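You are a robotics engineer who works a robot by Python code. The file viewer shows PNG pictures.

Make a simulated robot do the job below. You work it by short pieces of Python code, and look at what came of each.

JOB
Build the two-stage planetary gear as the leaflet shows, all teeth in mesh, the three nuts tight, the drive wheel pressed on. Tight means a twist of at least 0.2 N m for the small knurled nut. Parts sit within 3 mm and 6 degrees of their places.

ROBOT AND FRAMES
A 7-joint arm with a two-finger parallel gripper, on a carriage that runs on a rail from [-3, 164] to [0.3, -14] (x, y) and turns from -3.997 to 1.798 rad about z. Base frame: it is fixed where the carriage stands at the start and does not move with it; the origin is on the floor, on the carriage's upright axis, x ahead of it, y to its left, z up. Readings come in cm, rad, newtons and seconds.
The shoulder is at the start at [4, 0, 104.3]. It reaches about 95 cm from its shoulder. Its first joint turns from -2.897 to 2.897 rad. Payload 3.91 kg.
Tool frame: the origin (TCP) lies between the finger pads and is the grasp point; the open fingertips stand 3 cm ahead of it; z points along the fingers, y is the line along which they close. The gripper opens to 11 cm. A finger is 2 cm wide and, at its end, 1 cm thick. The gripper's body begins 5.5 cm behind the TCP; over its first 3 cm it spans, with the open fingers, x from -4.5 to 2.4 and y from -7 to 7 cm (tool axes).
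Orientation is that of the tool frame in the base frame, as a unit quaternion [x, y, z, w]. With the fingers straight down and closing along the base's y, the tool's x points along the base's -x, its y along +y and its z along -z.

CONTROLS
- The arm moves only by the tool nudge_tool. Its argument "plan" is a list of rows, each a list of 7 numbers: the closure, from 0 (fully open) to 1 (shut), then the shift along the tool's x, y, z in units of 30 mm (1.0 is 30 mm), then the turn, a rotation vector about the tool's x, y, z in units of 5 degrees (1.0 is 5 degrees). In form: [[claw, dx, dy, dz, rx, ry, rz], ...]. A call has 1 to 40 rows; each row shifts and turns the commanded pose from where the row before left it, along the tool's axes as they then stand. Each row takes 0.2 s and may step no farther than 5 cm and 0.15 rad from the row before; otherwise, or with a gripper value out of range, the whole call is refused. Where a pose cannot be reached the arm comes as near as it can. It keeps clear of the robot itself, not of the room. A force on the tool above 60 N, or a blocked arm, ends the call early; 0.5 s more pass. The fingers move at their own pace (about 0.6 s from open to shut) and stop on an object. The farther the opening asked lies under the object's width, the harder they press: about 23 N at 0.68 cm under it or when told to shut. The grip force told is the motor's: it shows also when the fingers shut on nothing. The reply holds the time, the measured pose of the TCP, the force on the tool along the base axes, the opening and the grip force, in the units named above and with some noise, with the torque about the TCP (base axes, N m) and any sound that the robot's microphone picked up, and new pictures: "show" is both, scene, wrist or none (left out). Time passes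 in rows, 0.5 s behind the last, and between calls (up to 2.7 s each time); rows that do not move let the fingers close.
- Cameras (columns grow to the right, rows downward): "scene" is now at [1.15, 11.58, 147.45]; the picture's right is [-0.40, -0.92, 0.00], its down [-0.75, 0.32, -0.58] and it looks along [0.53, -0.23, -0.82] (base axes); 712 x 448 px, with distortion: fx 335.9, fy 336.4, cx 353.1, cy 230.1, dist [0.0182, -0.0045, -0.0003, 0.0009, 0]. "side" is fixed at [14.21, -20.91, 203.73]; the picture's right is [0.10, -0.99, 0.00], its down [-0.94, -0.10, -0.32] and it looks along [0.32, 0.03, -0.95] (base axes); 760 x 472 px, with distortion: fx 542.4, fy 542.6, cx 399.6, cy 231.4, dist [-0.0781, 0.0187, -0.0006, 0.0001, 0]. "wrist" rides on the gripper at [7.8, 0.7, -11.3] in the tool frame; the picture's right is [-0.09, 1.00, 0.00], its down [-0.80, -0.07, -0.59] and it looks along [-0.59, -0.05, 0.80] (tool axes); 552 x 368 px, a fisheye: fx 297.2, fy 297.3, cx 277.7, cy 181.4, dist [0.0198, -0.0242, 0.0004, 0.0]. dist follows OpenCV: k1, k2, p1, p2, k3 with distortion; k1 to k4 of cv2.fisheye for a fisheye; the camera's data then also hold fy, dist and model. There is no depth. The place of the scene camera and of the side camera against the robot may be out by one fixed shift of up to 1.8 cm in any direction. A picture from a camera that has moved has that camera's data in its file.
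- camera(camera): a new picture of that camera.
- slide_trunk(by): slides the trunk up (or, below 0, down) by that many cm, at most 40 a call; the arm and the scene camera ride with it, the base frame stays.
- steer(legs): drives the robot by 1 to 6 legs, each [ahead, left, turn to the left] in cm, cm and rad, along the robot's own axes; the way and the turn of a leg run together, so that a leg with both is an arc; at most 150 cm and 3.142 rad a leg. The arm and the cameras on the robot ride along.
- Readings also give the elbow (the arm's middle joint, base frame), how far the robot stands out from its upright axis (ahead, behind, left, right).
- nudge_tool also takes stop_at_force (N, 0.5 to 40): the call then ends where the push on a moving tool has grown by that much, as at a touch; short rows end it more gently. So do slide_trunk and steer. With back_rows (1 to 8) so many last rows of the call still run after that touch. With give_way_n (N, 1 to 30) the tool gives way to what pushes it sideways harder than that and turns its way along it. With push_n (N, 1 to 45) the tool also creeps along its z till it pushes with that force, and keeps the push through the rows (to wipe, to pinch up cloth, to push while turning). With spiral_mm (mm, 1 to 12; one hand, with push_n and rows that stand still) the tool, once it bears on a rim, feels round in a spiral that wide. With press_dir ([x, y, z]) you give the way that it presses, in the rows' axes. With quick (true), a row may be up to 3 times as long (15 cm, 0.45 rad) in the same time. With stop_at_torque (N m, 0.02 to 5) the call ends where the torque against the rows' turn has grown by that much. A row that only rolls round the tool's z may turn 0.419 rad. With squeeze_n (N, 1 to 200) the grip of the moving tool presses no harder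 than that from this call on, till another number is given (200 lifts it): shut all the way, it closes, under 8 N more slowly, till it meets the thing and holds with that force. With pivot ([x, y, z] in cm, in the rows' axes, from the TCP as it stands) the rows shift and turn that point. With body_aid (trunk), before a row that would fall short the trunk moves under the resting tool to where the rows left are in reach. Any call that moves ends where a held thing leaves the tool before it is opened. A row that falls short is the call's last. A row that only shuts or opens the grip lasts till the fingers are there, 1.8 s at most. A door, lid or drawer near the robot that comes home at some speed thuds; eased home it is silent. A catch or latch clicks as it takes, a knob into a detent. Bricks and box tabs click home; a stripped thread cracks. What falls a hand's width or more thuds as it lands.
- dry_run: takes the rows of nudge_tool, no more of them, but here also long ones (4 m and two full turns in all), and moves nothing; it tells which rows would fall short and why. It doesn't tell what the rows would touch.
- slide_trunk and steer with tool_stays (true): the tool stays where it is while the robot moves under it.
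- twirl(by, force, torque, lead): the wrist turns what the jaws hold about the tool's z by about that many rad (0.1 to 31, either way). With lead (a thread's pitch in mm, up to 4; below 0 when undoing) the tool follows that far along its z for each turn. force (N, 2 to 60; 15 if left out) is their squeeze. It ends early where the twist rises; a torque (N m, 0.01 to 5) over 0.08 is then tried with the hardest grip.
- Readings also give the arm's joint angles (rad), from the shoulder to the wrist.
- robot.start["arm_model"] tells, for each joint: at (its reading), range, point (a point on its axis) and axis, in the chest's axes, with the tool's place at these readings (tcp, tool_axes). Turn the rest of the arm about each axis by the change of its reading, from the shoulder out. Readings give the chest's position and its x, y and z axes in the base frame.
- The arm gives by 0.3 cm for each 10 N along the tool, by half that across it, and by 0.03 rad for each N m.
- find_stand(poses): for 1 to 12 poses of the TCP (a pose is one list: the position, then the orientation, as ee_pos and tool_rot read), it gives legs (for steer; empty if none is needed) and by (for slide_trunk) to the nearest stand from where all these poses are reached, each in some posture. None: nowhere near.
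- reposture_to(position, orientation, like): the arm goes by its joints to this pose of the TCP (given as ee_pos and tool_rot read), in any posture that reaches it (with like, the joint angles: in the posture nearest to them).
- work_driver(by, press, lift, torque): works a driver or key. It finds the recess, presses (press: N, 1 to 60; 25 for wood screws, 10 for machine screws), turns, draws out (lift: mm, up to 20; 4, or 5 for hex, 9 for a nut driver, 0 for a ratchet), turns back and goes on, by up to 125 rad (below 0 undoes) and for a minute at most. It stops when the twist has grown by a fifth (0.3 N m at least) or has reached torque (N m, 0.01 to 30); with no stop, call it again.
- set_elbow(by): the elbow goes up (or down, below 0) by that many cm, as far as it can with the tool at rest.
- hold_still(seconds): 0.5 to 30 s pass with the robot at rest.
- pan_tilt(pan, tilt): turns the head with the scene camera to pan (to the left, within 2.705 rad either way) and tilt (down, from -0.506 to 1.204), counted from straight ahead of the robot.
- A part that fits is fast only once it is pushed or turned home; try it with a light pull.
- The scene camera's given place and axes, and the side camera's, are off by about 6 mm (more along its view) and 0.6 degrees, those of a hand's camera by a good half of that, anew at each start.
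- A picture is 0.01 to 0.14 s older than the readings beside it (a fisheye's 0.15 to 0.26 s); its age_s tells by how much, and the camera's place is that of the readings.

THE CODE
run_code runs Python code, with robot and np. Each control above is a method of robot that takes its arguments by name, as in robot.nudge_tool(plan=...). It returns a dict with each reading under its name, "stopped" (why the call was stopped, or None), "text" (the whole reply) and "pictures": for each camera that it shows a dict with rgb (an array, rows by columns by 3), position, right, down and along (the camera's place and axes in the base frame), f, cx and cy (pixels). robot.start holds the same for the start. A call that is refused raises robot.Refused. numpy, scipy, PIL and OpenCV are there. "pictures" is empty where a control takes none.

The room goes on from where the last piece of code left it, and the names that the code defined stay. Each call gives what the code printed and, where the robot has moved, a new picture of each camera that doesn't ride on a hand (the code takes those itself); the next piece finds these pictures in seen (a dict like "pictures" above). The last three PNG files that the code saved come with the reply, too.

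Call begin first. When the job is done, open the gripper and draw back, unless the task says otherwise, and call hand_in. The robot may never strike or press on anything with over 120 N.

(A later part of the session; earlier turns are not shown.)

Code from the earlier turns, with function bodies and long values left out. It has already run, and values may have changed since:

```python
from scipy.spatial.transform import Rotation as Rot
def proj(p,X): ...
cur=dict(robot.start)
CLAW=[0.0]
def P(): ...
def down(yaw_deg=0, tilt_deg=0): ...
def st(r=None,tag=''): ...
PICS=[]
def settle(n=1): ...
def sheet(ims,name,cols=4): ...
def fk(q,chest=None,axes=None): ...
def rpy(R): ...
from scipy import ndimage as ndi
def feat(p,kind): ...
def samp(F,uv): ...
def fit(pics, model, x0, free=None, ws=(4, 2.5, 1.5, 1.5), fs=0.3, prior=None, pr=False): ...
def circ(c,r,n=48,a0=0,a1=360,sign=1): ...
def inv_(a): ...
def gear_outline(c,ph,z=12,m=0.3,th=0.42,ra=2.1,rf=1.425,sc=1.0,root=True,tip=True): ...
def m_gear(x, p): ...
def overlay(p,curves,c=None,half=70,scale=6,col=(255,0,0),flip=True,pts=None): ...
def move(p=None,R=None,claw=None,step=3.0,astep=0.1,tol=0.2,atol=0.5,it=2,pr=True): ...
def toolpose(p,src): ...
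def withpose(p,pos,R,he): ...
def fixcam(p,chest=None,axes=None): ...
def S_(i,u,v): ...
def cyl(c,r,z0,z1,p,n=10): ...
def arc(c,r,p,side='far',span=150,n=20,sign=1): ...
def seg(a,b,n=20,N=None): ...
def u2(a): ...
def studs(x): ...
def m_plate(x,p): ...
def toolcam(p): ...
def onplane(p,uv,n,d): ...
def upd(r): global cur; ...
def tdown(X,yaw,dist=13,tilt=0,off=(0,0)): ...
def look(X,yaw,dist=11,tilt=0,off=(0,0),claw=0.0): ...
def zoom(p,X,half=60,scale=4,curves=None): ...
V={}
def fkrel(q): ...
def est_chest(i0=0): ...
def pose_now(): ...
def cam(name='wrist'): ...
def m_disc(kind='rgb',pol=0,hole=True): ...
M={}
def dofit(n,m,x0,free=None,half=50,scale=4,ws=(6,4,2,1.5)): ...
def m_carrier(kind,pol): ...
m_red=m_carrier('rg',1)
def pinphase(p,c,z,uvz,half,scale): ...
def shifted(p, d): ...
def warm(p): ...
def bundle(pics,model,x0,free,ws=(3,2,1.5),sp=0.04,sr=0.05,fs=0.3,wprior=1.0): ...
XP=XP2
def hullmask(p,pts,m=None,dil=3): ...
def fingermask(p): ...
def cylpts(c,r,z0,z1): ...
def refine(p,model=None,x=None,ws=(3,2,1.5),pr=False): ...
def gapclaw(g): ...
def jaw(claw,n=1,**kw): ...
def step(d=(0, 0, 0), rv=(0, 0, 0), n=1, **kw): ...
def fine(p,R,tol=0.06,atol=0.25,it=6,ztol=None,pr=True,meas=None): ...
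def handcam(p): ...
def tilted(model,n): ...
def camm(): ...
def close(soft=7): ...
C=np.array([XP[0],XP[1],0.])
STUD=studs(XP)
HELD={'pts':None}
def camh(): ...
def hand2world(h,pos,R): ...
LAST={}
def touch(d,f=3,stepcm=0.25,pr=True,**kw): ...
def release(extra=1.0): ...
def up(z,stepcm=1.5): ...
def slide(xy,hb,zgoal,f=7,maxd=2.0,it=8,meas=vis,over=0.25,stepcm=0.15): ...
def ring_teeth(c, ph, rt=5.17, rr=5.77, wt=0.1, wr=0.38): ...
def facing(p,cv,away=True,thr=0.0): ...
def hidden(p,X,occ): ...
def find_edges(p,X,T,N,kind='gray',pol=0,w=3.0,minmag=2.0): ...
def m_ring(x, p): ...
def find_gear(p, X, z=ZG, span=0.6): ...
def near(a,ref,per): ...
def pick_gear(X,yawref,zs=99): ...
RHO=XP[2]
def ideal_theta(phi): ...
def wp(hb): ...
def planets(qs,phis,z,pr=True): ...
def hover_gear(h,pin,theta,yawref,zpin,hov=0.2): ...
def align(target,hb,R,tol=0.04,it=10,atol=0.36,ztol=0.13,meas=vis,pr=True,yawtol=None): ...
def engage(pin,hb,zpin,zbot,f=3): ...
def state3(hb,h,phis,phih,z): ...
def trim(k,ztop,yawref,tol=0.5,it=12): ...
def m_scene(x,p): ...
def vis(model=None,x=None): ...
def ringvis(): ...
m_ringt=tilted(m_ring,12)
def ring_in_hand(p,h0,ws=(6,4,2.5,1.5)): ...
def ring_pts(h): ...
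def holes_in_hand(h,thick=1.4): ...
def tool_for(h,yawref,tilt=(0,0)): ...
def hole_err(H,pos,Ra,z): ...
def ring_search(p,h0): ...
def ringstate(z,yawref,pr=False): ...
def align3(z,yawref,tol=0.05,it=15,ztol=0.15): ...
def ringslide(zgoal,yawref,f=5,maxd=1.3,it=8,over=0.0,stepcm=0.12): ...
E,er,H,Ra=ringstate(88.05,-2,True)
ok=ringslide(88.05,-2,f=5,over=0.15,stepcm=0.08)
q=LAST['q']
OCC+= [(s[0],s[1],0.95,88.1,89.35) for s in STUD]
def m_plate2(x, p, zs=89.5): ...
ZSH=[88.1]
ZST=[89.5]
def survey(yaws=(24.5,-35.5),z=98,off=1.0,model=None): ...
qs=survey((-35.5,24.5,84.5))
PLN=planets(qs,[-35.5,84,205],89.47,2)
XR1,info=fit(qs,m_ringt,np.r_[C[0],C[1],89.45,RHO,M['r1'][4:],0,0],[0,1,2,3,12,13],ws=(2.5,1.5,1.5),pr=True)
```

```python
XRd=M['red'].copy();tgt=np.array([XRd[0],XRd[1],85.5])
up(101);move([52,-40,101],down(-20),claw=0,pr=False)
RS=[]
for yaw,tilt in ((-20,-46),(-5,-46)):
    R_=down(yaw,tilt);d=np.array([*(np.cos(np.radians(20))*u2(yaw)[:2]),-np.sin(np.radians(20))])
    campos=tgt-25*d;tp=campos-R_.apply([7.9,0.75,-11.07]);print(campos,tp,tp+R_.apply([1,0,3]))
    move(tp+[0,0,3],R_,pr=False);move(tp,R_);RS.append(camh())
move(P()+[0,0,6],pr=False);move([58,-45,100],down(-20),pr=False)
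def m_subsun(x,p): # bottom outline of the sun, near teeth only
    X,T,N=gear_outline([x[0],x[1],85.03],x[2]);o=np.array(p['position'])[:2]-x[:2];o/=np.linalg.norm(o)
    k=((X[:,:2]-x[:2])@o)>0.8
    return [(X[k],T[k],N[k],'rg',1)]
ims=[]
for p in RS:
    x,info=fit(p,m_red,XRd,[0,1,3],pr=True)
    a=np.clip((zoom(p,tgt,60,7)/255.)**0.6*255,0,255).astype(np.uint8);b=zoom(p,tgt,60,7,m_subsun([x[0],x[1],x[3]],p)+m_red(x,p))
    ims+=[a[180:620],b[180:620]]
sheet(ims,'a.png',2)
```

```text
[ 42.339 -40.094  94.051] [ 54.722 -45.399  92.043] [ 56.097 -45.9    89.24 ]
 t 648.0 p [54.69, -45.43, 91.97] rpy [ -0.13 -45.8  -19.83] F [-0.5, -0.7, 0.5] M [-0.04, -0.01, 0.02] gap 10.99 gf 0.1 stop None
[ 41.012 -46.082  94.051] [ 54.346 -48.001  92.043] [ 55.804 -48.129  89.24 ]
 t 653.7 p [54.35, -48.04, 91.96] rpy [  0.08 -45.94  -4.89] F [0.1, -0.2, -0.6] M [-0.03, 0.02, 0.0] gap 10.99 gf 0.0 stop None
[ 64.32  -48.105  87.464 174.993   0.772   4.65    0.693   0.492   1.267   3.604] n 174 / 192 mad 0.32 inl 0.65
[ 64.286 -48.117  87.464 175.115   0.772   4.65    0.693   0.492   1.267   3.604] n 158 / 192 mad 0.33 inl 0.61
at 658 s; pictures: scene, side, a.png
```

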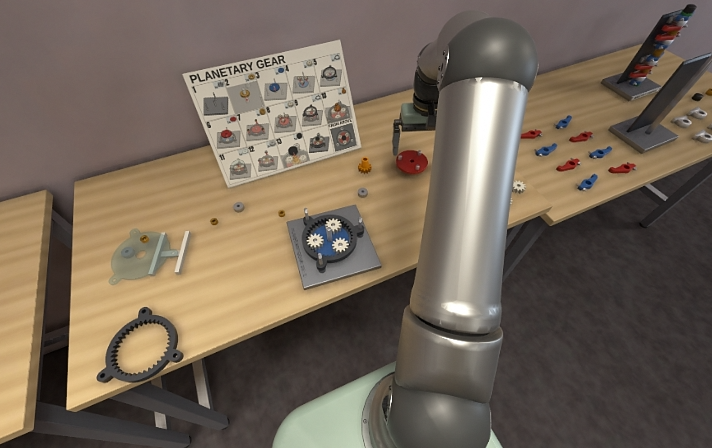

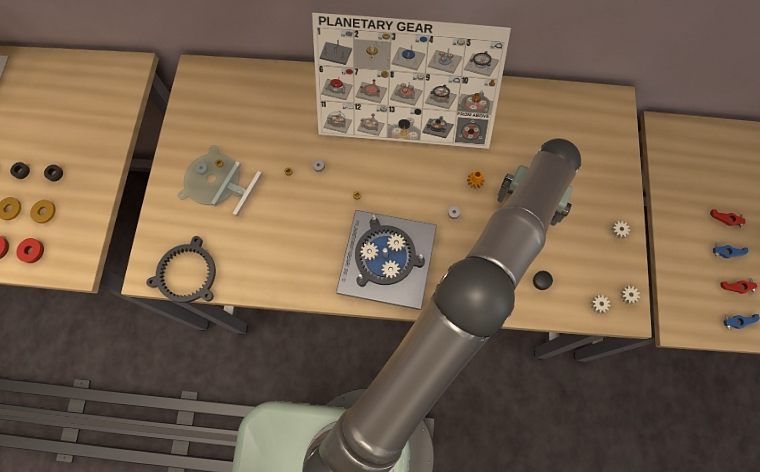

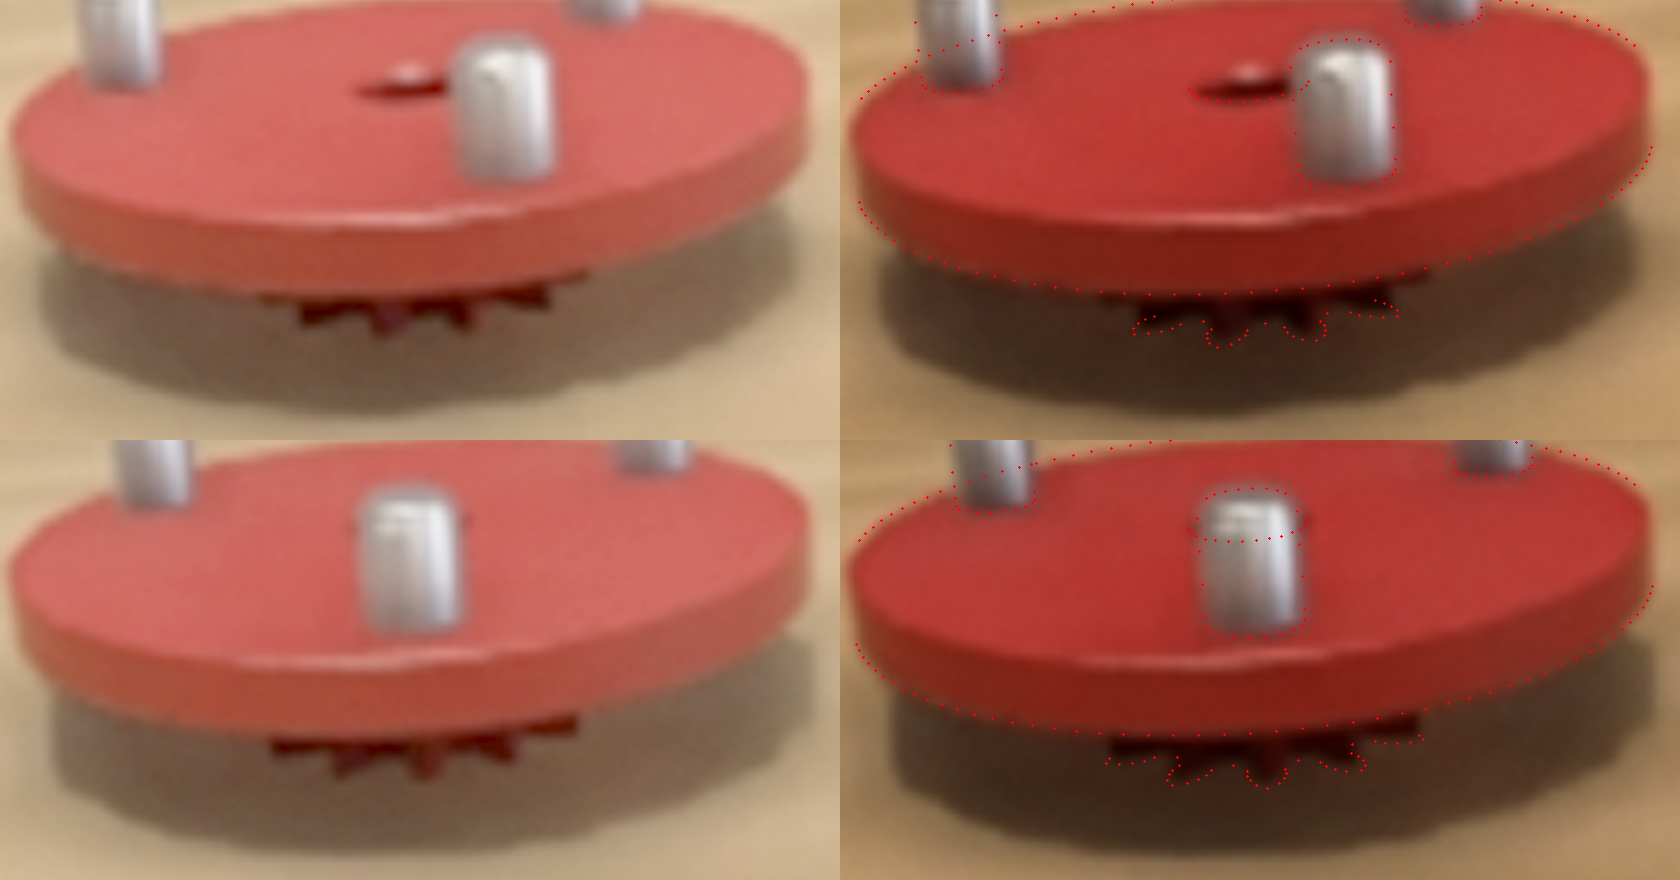

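```python
X=M['red'].copy();yaw=-5.1
move([X[0],X[1],99],down(yaw),claw=0,pr=False)
move([X[0],X[1],93.5],down(yaw),pr=False)
p=camh();X,info=fit(p,m_red,X,[0,1,3],pr=True)
def redvis():
    p=camh();q=refine(p,m_red,X,ws=(3,1.5));LAST['q']=q;return q['tp'],q['tR']
move([X[0],X[1],90.6],down(yaw),pr=False,step=1.0)
touch([0,0,89.8-pose_now()[0][2]],2,0.15)
align(np.array([X[0],X[1],X[2]-0.68]),np.array([0,0.02,-3.0]),down(yaw),tol=0.06,meas=redvis,ztol=0.07)
close();pos0,R0=redvis();print(pos0)
step([0,0,3],n=5);settle(3);print(cur['mean force'])
p=camh();q=handcam(p)
h0=[0,0,X[2]-pos0[2],X[3]-yaw,*X[4:]]
h,info=fit(q,m_red,h0,[0,1,3],pr=True)
h2,info=fit(q,m_red,h,[0,1,2,3],pr=True)
h3,info=fit(q,tilted(m_red,10),np.r_[h,0,0],[0,1,2,3,10,11],pr=True)
sheet([zoom(q,h[:3],130,4,m_red(h2,q))],'a.png',1)
```

```text
[ 64.421 -48.105  87.464 175.065   0.772   4.65    0.693   0.492   1.267   3.604] n 182 / 192 mad 0.24 inl 0.77
touch [ 64.51 -48.06  89.82] F [0.3, 0.3, 0.5] M [0.02, 0.01, 0.01] gap 10.99 |  | []
 al 0 [-0.081 -0.078 -0.069] [0.228 0.099 0.044] [0.3, 0.3, 0.5]
 al 1 [-0.043  0.024 -0.008] [0.213 0.135 0.015] [0.0, -1.1, 0.7]
closed t 668.8 p [64.48, -48.16, 89.71] rpy [-0.11 -0.12 -5.04] F [-0.2, 0.9, 0.5] M [0.0, 0.02, 0.0] gap 9.37 gf 22.5 stop None
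[ 64.451 -48.125  89.801]
[-0.25, 0.11, -2.11]
[ -0.043   0.022  -2.337 180.26    0.772   4.65    0.693   0.492   1.267   3.604] n 166 / 192 mad 0.25 inl 0.69
[ -0.033   0.02   -2.359 180.28    0.772   4.65    0.693   0.492   1.267   3.604] n 166 / 192 mad 0.21 inl 0.70
[ -0.041   0.021  -2.33  180.313   0.772   4.65    0.693   0.492   1.267   3.604   0.075   0.486] n 167 / 192 mad 0.20 inl 0.71
at 671 s; pictures: scene, side, a.png
```

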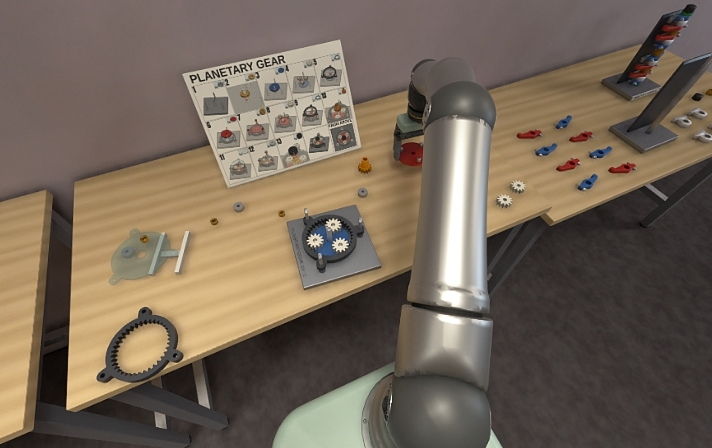

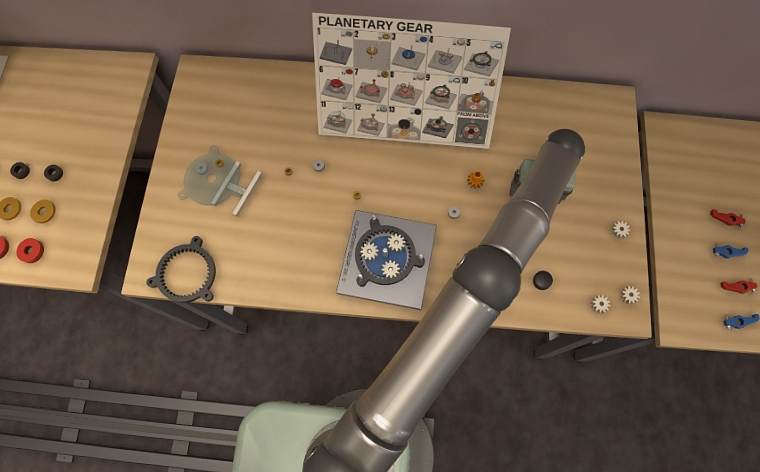

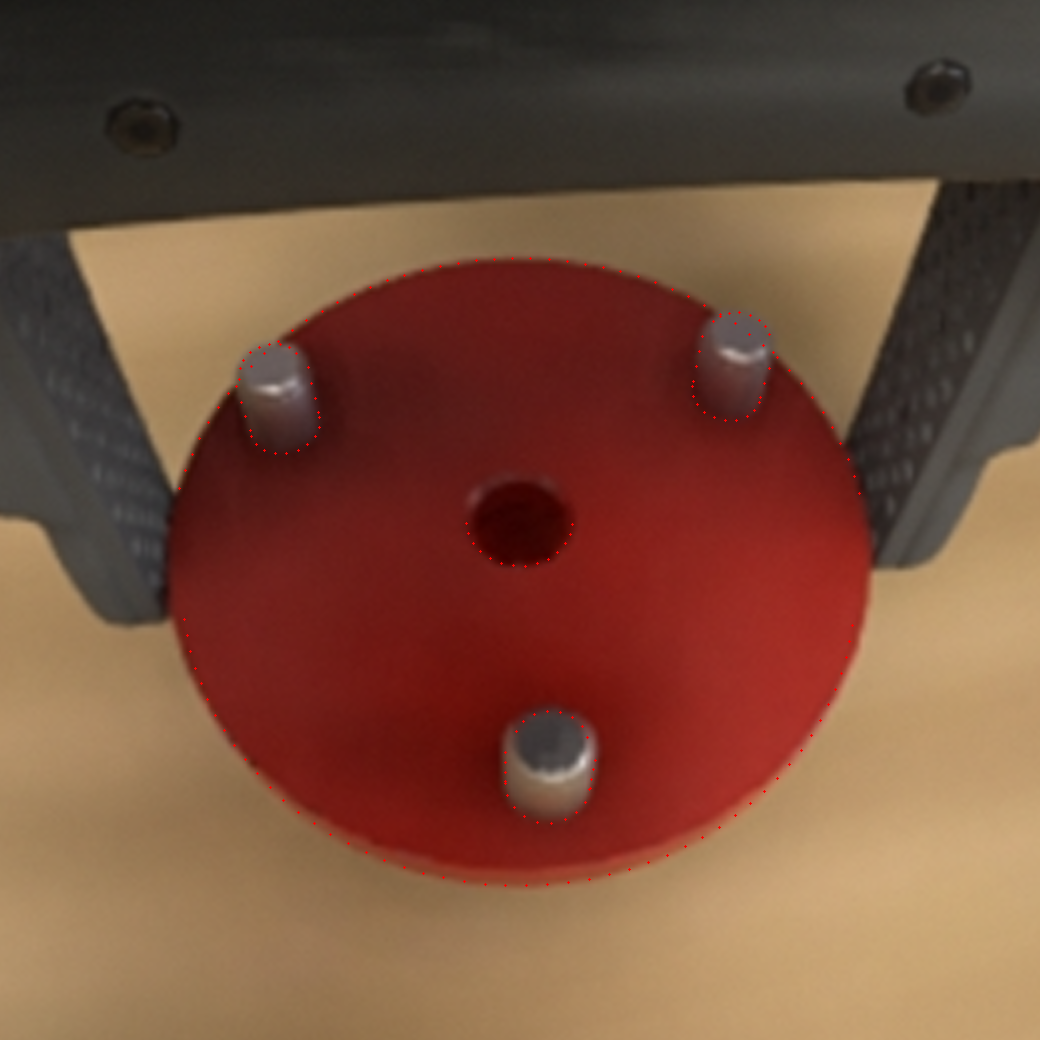

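```python
def carry(p,R,v=1.2,w=0.04,pr=False):
    p=np.array(p,float);p0,R0=pose_now();rv=(R0.inv()*R).as_rotvec()
    n=int(min(40,max(4,np.ceil(np.linalg.norm(p-p0)/v),np.ceil(np.linalg.norm(rv)/w))))
    s=np.linspace(0,1,n+1);s=0.5-0.5*np.cos(np.pi*s);rows=[];Rp=R0
    for ds in np.diff(s):
        rows.append([float(x) for x in [CLAW[0],*(Rp.inv().apply((p-p0)*ds)/3),*(np.degrees(rv*ds)/5)]]);Rp=Rp*Rot.from_rotvec(rv*ds)
    r=upd(robot.nudge_tool(plan=rows))
    if not r['stopped']: r=settle()
    if pr or r['stopped']: st(r)
    if np.linalg.norm(P()-p)>0.6: print('carry off',P(),p)
    return r
def m_scene(x,p):
    L=m_plate2(XP,p)
    for pl in PLN: L+=m_gear(pl[0],p)
    for xr in RINGS: L+=m_ringt(xr,p)
    return L
RINGS=[XR1];SCENE=[m_scene]
h=(h+h2)/2;hR=h.copy()
HELD['pts']=[cylpts(h,4.7,h[2],h[2]-0.8),cylpts(h,2.1,h[2],h[2]-2.45)]+[cylpts(h[:3]+3.6*u2(h[3]+120*k),0.5,h[2],h[2]+1.3) for k in range(3)]
hb=np.array([h[0]-0.01,h[1],h[2]-2.43])
yawp=near(-35.3-h[3],24.5,120);print(yawp)
carry([X[0],X[1],101],down(yaw));carry([C[0],C[1],101],down(yawp));carry([C[0],C[1],98.3],down(yawp))
p=camh();q=handcam(p);q['mask']=p['fmask'];h3,info=fit(q,tilted(m_red,10),np.r_[h,0,0],[0,1,2,3,10,11],pr=True)
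e,er=align(C+[0,0,XP[9]+0.25],hb,down(yawp))
r=touch([0,0,-0.8],3,0.08);settle(3);w=wp(hb);print(w-C,cur['mean force'])
if w[2]<92.6:
    ok=slide(C,hb,89.8,f=6,over=0.0,maxd=1.5);print(ok)
    e,er=align(C+[0,0,89.7],hb,down(yawp),tol=0.04,yawtol=0.3)
q=LAST['q'];sheet([zoom(q,C+[0,0,91],160,3.5,m_scene(XP,q))],'a.png',1)
```

```text
24.42976483817654
[ -0.069   0.024  -2.285 180.36    0.772   4.65    0.693   0.492   1.267   3.604   0.158   1.034] n 166 / 192 mad 0.26 inl 0.64
 al 0 [ 0.115 -0.042 -0.613] [ 0.089 -0.004  0.033] [-0.2, 0.4, -2.4]
 al 1 [-0.072 -0.066  0.06 ] [ 0.094 -0.026  0.019] [-0.1, -0.7, -1.8]
 al 2 [-0.041  0.028  0.014] [ 0.111 -0.016  0.028] [-1.1, -0.2, -1.8]
 al 3 [-0.017 -0.035 -0.048] [0.087 0.018 0.066] [-0.3, -0.2, -1.6]
touch [ 47.55 -15.67  97.27] F [-0.7, 0.4, -2.9] M [0.02, 0.0, 0.01] gap 9.37 | stopped in row 10: the force on the tool changed by as much  | []
[ 0.036 -0.04  92.47 ] [-0.29, 0.16, -1.59]
 sl 0 err [-0.031  0.039 -2.668] F [-0.29, 0.16, -1.59]
touch [ 47.56 -15.64  95.77] F [0.3, 0.1, -1.6] M [0.01, 0.02, 0.02] gap 9.37 |  | []
 sl 1 err [-0.019  0.023 -1.201] F [-0.02, -0.02, -1.76]
touch [ 47.55 -15.73  94.69] F [-0.7, 4.0, -1.4] M [0.08, 0.0, -0.01] gap 9.37 |  | []
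 sl 2 err [-0.007  0.031 -0.096] F [-0.91, 3.4, -0.18]
True
 al 0 [-0.006  0.032 -0.196] [-0.374 -0.046 -0.022] [-0.9, 4.1, -1.4]
 al 1 [ 0.008  0.028 -0.067] [-0.339  0.075  0.023] [-0.2, 2.4, -1.4]
at 695 s; pictures: scene, side, a.png
```

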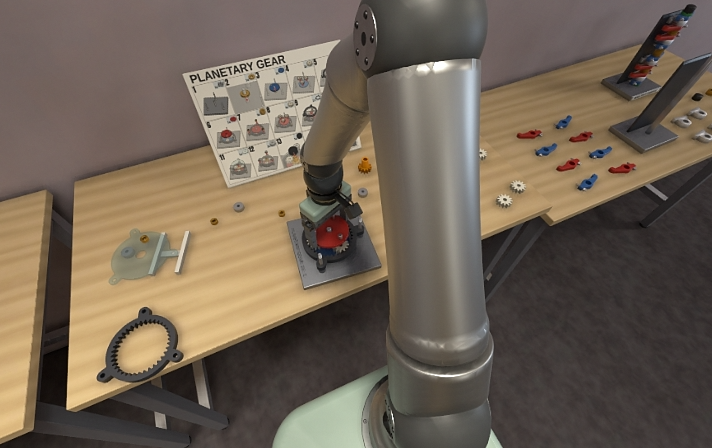

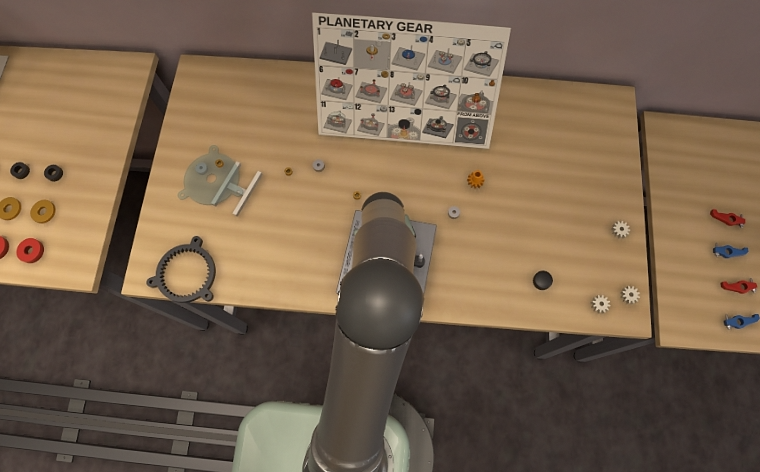

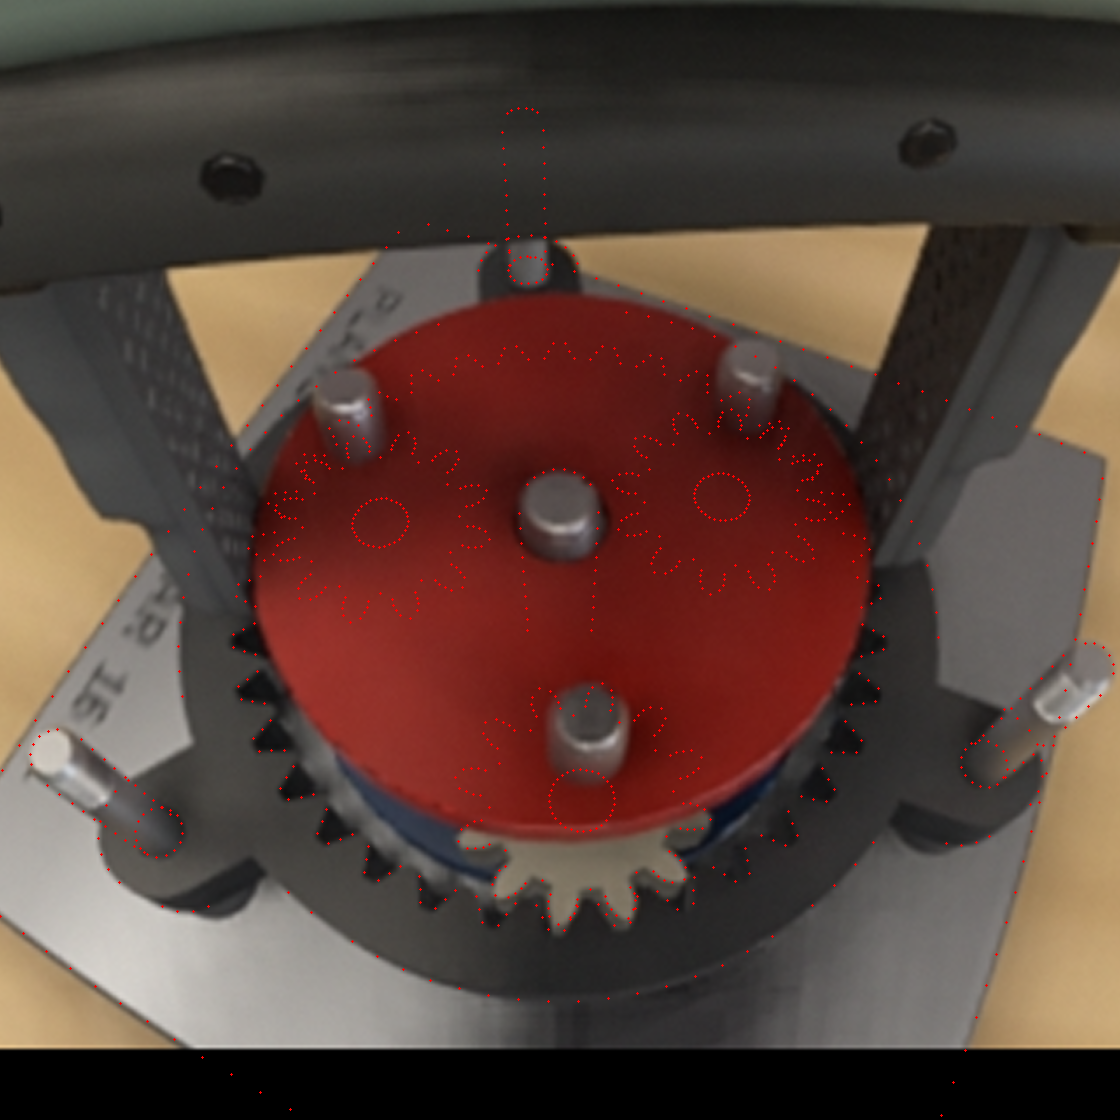

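```python
step([0.02,0.05,0]);settle(3);print(cur['mean force'])
r=touch([0,0,-0.8],3.5,0.06);settle(3);w=wp(hb);print(w-C,cur['mean force'],cur['moment'],rpy(LAST['q']['tR']))
if w[2]<89.3:
    ok=slide(C,hb,88.1,f=6,over=0.15,maxd=1.5,stepcm=0.08);print(ok)
q=LAST['q'];sheet([zoom(q,C+[0,0,91],160,3.5)],'a.png',1)
```

```text
[0.21, 2.47, -0.96]
touch [ 47.51 -15.68  93.61] F [0.4, 0.3, -2.1] M [-0.01, 0.01, -0.02] gap 9.37 |  | []
[ 0.013 -0.035 88.859] [0.13, 0.86, -1.83] [0.03, 0.01, 0.0] [ 0.187 -0.126 24.379]
 sl 0 err [-0.007  0.045 -0.75 ] F [0.13, 0.86, -1.83]
touch [ 47.6  -15.64  92.87] F [-0.8, -0.5, -1.2] M [0.02, 0.02, 0.0] gap 9.37 |  | []
 sl 1 err [-0.043  0.016  0.085] F [-0.48, 0.06, -1.62]
True
at 704 s; pictures: scene, side, a.png
```

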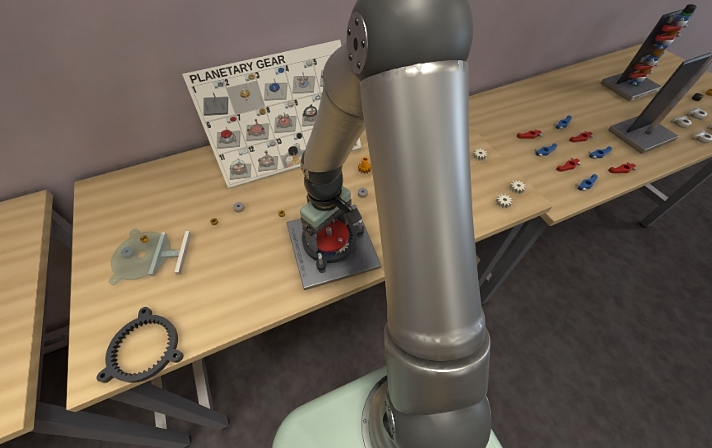

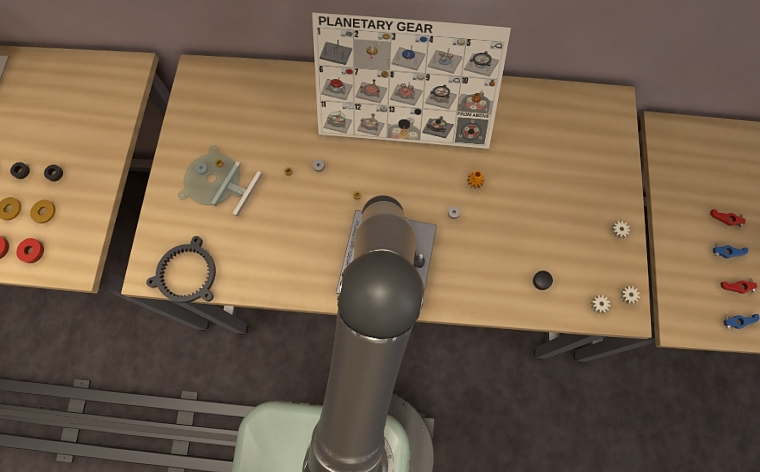

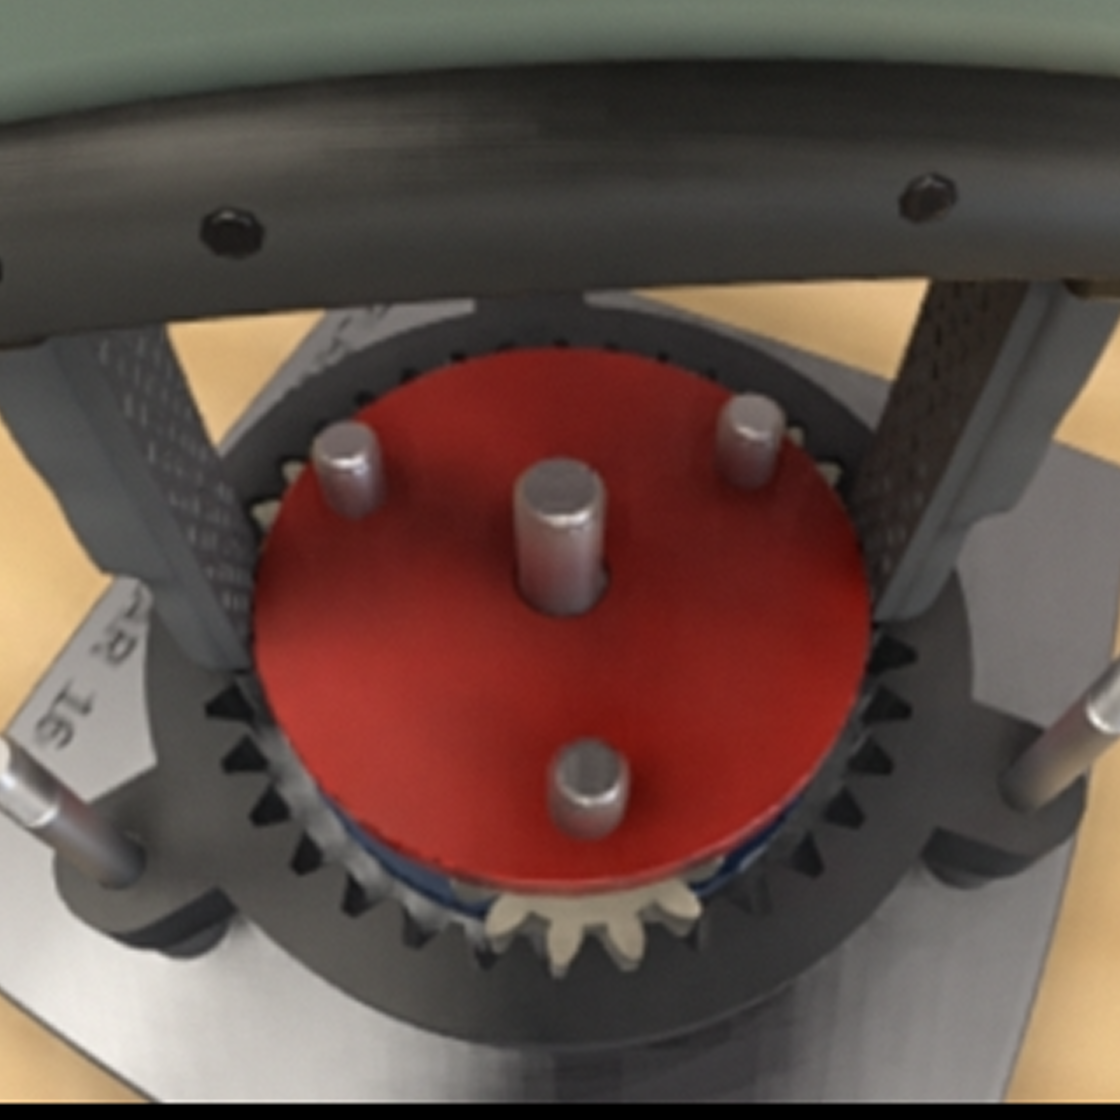

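```python
r=touch([0,0,-0.3],4,0.05);settle(3);print(wp(hb)-C,cur['mean force'])
release(1.2);up(98,1.0)
ZSH[0]=90.5;OCC.append((C[0],C[1],4.58,89.7,90.42))
PLN1=PLN;PLN=[]
qs=survey((24.5,-35.5,84.5),model=m_scene)
XRD,info=fit(qs,m_red,[C[0],C[1],90.5,-35.3,*M['red'][4:]],[0,1,2,3],pr=True)
for q in qs: fit(q,m_red,XRD,[0,1,3],pr=True)
x,info=fit(qs,tilted(m_red,10),np.r_[XRD,0,0],[0,1,2,3,10,11],pr=True)
XR1,info=fit(qs,m_ringt,XR1,[0,1,2,3,12,13],ws=(2.5,1.5,1.5),pr=True);RINGS=[XR1]
sheet([zoom(q,C+[0,0,90],130,3.5,m_red(XRD,q)) for q in qs[:2]],'a.png',2)
```

```text
touch [ 47.53 -15.64  92.82] F [0.0, 0.0, -1.3] M [-0.05, -0.02, -0.01] gap 9.37 | stopped in row 4: the force on the tool changed by as much a | []
[-0.005  0.022 88.013] [-0.04, -0.2, -0.4]
released t 706.6 p [47.46, -15.61, 92.79] rpy [-0.02 -0.11 24.37] F [1.0, -0.3, 0.4] M [0.0, -0.03, 0.02] gap 10.53 gf 0.1 stop None
[ 47.514 -15.623  90.524 -35.262   0.772   4.65    0.693   0.492   1.267   3.604] n 548 / 576 mad 0.28 inl 0.69
[ 47.525 -15.618  90.524 -35.226   0.772   4.65    0.693   0.492   1.267   3.604] n 186 / 192 mad 0.26 inl 0.68
[ 47.511 -15.623  90.524 -35.199   0.772   4.65    0.693   0.492   1.267   3.604] n 185 / 192 mad 0.27 inl 0.71
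[ 47.506 -15.626  90.524 -35.322   0.772   4.65    0.693   0.492   1.267   3.604] n 177 / 192 mad 0.25 inl 0.68
[ 47.515 -15.623  90.528 -35.254   0.772   4.65    0.693   0.492   1.267   3.604  -0.046   0.157] n 547 / 576 mad 0.28 inl 0.68
[ 47.561 -15.613  89.593 -95.721   1.353   6.668   7.785   1.073   0.417   0.007   0.095   0.439  -0.065   0.052] n 886 / 1098 mad 0.20 inl 0.65
at 717 s; pictures: scene, side, a.png
```

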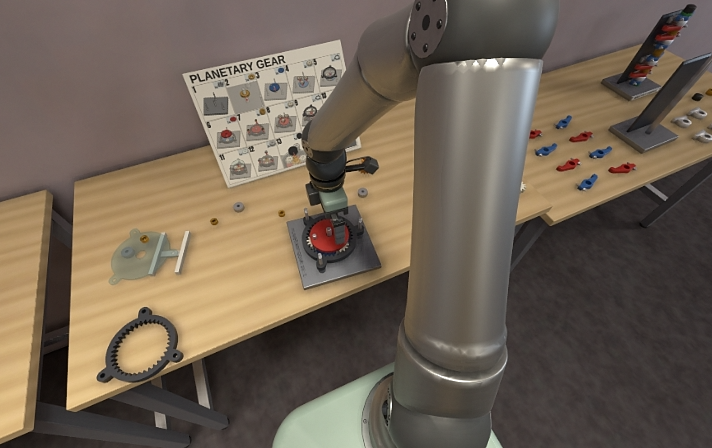

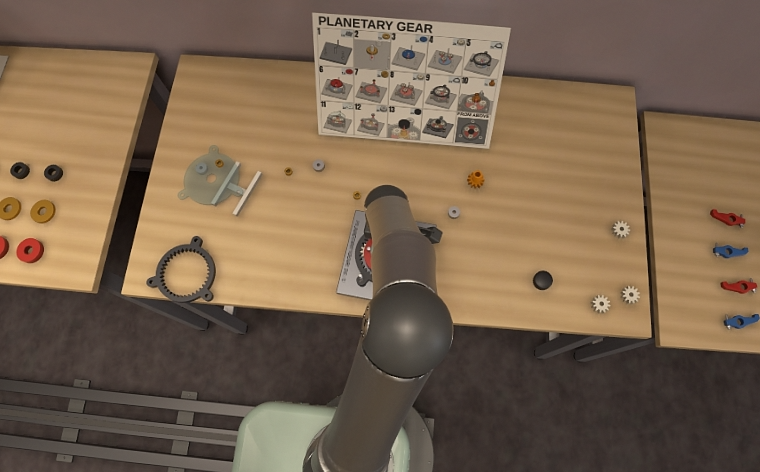

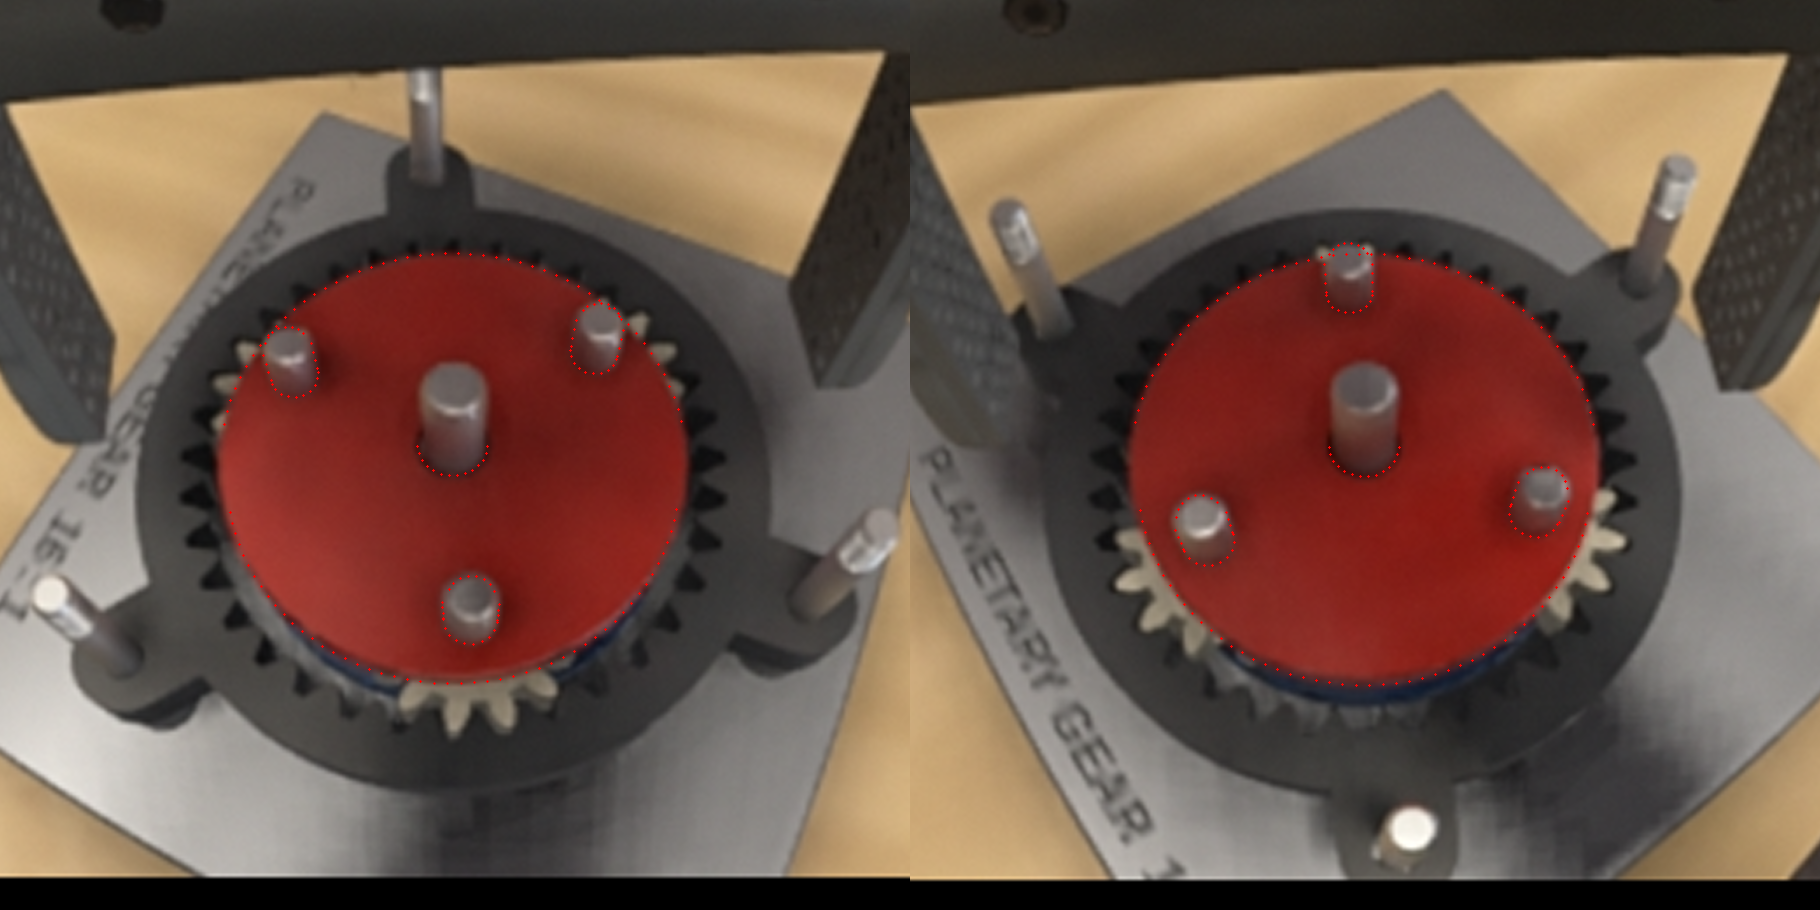

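```python
def m_scene(x,p):
    L=m_plate2(XP,p)
    for pl in PLN: L+=m_gear(pl[0],p)
    for xr in RINGS: L+=m_ringt(xr,p)
    if USE_RED[0]: L+=m_red(XRD,p)[:2]
    return L
USE_RED=[True];SCENE=[m_scene]
m_sp=m_disc('b',-1)
def find_disc(p,model,X,span=0.6,pr=True):
    best=None
    for a in np.arange(-span,span+1e-6,0.1):
        for b in np.arange(-span,span+1e-6,0.1):
            x=np.array(X,float);x[0]+=a;x[1]+=b;sc=0
            for (Xo,T,N,kind,pol) in model(x,p)[:2]:
                F=feat(p,kind if kind!='rgb' else 'b');f=lambda Y:ndi.map_coordinates(F,proj(p,Y)[:,::-1].T,order=1,mode='nearest')
                sc+=np.clip(pol*(f(Xo-0.1*N)-f(Xo+0.1*N)),-40,40).mean()
            if best is None or sc>best[0]: best=(sc,x)
    x,info=fit(p,model,best[1],[0,1],ws=(2.5,1.5,1.5))
    if pr: print('found',x[:3],'inl %.2f n %d'%(info['inl'],info['n']))
    return x
def pick_disc(X,model,yaw,tipz,opn=1.3,zs=99,soft=7):
    X=np.array(X,float);up(max(zs,pose_now()[0][2]))
    move([X[0],X[1],zs],down(yaw),claw=gapclaw(2*X[4]+opn+1.0),pr=False)
    move([X[0],X[1],X[2]+6],down(yaw),pr=False)
    x=find_disc(camh(),model,X)
    move([x[0],x[1],X[2]+3.6],down(yaw),claw=gapclaw(2*X[4]+opn),pr=False);x=find_disc(camh(),model,x,0.2)
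    fine([x[0],x[1],X[2]+3.4],down(yaw),0.08,0.4,it=3)
    r=touch([0,0,tipz+2.97-pose_now()[0][2]],3,0.15)
    if r['stopped']: print('touched')
    p=camh();x=find_disc(p,model,x,0.1);e=x[:2]-p['tp'][:2];print('offset',e)
    if np.linalg.norm(e)>0.12: step([e[0]*.8,e[1]*.8,0]);settle()
    close(soft);zp=pose_now()[0][2]
    step([0,0,4],n=5);settle()
    p=camh();q=handcam(p)
    h,info=fit(q,model,[0,0.02,X[2]-zp,*X[3:]],[0,1],ws=(4,3,2,1.5),pr=True)
    h2,info=fit(q,model,h,[0,1,2],ws=(1.5,1.5),pr=True)
    HELD['pts']=[cylpts(h,X[4]+0.03,h[2],h[2]-X[3]-0.05)];LAST['hand']=zoom(q,h[:3],50,6,model(h,q))
    return h
def hover_stud(k,hb,yaw,hov=0.22):
    s=STUD[k];up(99.5);carry([s[0],s[1],99.5],down(yaw),v=2,w=0.06);carry([s[0],s[1],XP[11]+0.8-hb[2]],down(yaw))
    return align(s+[0,0,XP[11]+hov],hb,down(yaw),tol=0.04)
XS=M['s1'].copy();XS[2]=85.9;XS[3]=0.87
x,info=fit(V['s1'],m_sp,M['s1'],[0,1,2,3,4,5],pr=True)
h=pick_disc(M['s1'],m_sp,0,85.15);hb=np.array([h[0],h[1],h[2]-0.82])
hover_stud(0,hb,-20)
sheet([LAST['hand'],zoom(LAST['q'],STUD[0]+[0,0,93],100,3,m_scene(XP,LAST['q']))],'a.png',2)
```

```text
[62.311 -7.235 85.829  0.845  0.892  0.465] n 148 / 148 mad 0.16 inl 0.93
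found [62.332 -7.239 85.829] inl 0.95 n 74
found [62.263 -7.185 85.829] inl 0.72 n 72
fine 3 err [-0.006  0.047 -0.093] [0.103 0.13  0.003] F [0.3, 0.4, -0.2]
touch [62.21 -7.29 88.09] F [-0.9, -0.2, -0.3] M [0.0, 0.01, 0.01] gap 3.11 |  | []
found [62.22  -7.282 85.829] inl 0.53 n 62
offset [ 0.015 -0.003]
closed t 731.9 p [62.25, -7.3, 88.09] rpy [-0.11 -0.11 -0.11] F [-0.1, 0.4, -0.3] M [-0.02, -0.01, 0.0] gap 1.67 gf 22.6 stop None
[ 0.134  0.015 -2.263  0.845  0.892  0.465] n 44 / 74 mad 0.21 inl 0.54
[ 0.028  0.021 -2.077  0.845  0.892  0.465] n 44 / 74 mad 0.14 inl 0.58
 al 0 [-0.141 -0.022 -0.635] [ 0.146  0.127 -0.095] [2.0, 0.4, -0.1]
 al 1 [ 0.027 -0.087 -0.034] [ 0.117  0.073 -0.084] [0.7, -0.6, 0.0]
 al 2 [ 0.008 -0.083 -0.039] [ 0.116  0.111 -0.08 ] [0.1, 0.3, 0.5]
 al 3 [0.06  0.007 0.065] [ 0.132  0.108 -0.041] [-0.1, 0.1, -0.4]
 al 4 [-0.04   0.044  0.065] [ 0.12   0.122 -0.106] [-0.6, -1.1, 0.0]
 al 5 [-0.039  0.039  0.07 ] [ 0.119  0.121 -0.108] [-0.3, 0.4, 0.0]
 al 6 [-0.041  0.03  -0.02 ] [ 0.136  0.13  -0.092] [0.2, 0.7, 0.2]
 al 7 [-0.047  0.035 -0.019] [ 0.142  0.123 -0.099] [0.4, -0.3, -0.1]
 al 8 [ 0.099  0.088 -0.019] [ 0.108  0.096 -0.088] [0.3, 0.6, 0.0]
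 al 9 [0.024 0.053 0.009] [ 0.119  0.11  -0.043] [-0.1, -0.3, 0.6]
 al 10 [-0.     0.01   0.002] [ 0.089  0.104 -0.113] [-0.6, 0.3, -0.5]
at 747 s; pictures: scene, side, a.png
```

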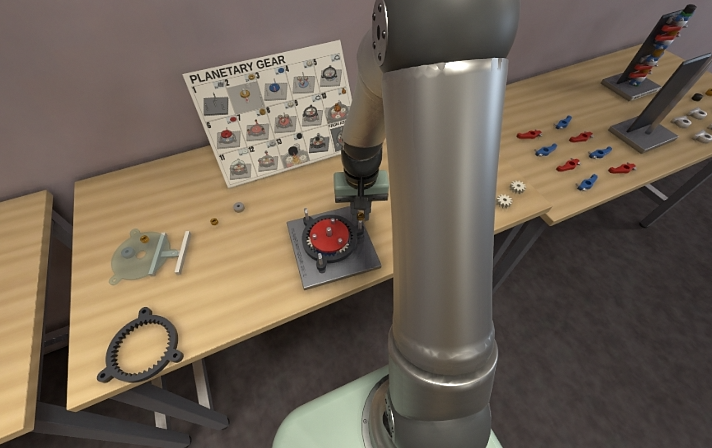

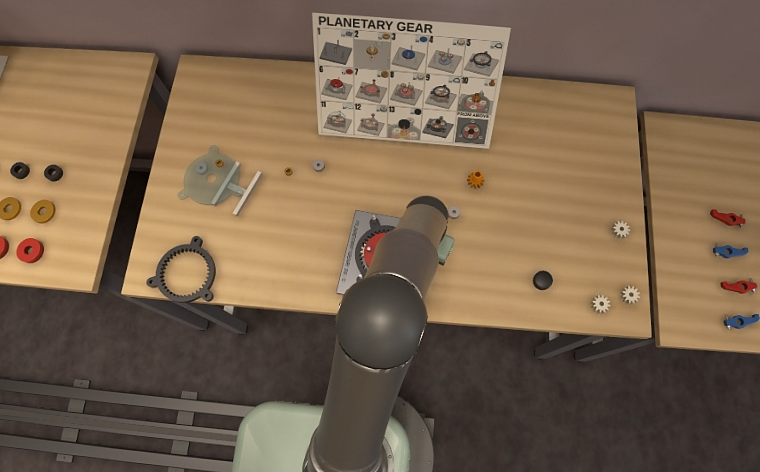

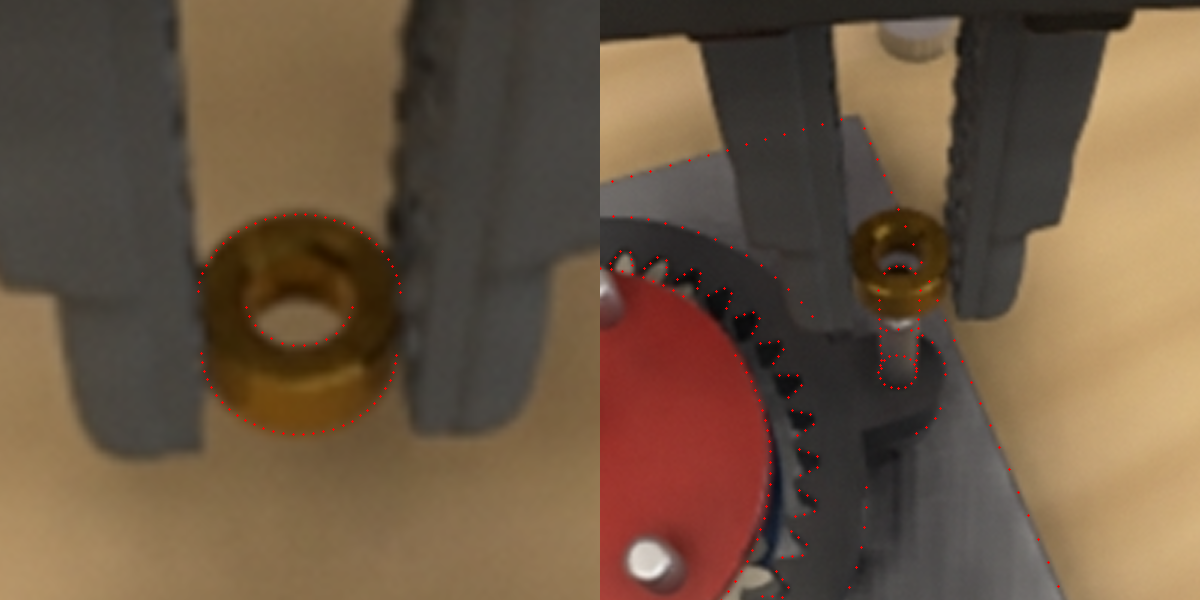

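```python
ids=[p['id'] for p in PICS[-20:]];print([(p['id'],p['gap'],round(p['tp'][2],2)) for p in PICS[-16:]])
pre=[p for p in PICS[-20:] if 2.9<p['gap']<3.3][-1];post=PICS[pre['id']+1];hov=LAST['p']
ims=[]
for p in (pre,post,hov):
    q=handcam(p);q['mask']=p['fmask']
    x,info=fit(q,m_sp,h,[0,1],ws=(3,2,1.5),pr=True)
    ims.append(np.clip((zoom(q,h[:3],35,9,m_sp(h,q))/255.)**0.7*255,0,255).astype(np.uint8))
sheet(ims,'a.png',3)
```

```text
[(280, 10.96, np.float64(98.11)), (281, 4.08, np.float64(91.86)), (282, 3.11, np.float64(89.35)), (283, 3.11, np.float64(88.08)), (284, 1.67, np.float64(92.04)), (285, 1.67, np.float64(97.62)), (286, 1.67, np.float64(96.98)), (287, 1.67, np.float64(96.98)), (288, 1.67, np.float64(96.88)), (289, 1.67, np.float64(96.9)), (290, 1.67, np.float64(96.9)), (291, 1.67, np.float64(96.97)), (292, 1.67, np.float64(96.97)), (293, 1.67, np.float64(96.96)), (294, 1.67, np.float64(96.91)), (295, 1.67, np.float64(96.92))]
[ 0.018  0.004 -2.263  0.845  0.892  0.465] n 63 / 74 mad 0.32 inl 0.53
[ 0.134  0.015 -2.263  0.845  0.892  0.465] n 44 / 74 mad 0.21 inl 0.54
[ 0.143  0.016 -2.263  0.845  0.892  0.465] n 44 / 74 mad 0.24 inl 0.50
at 747 s; pictures: a.png
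```

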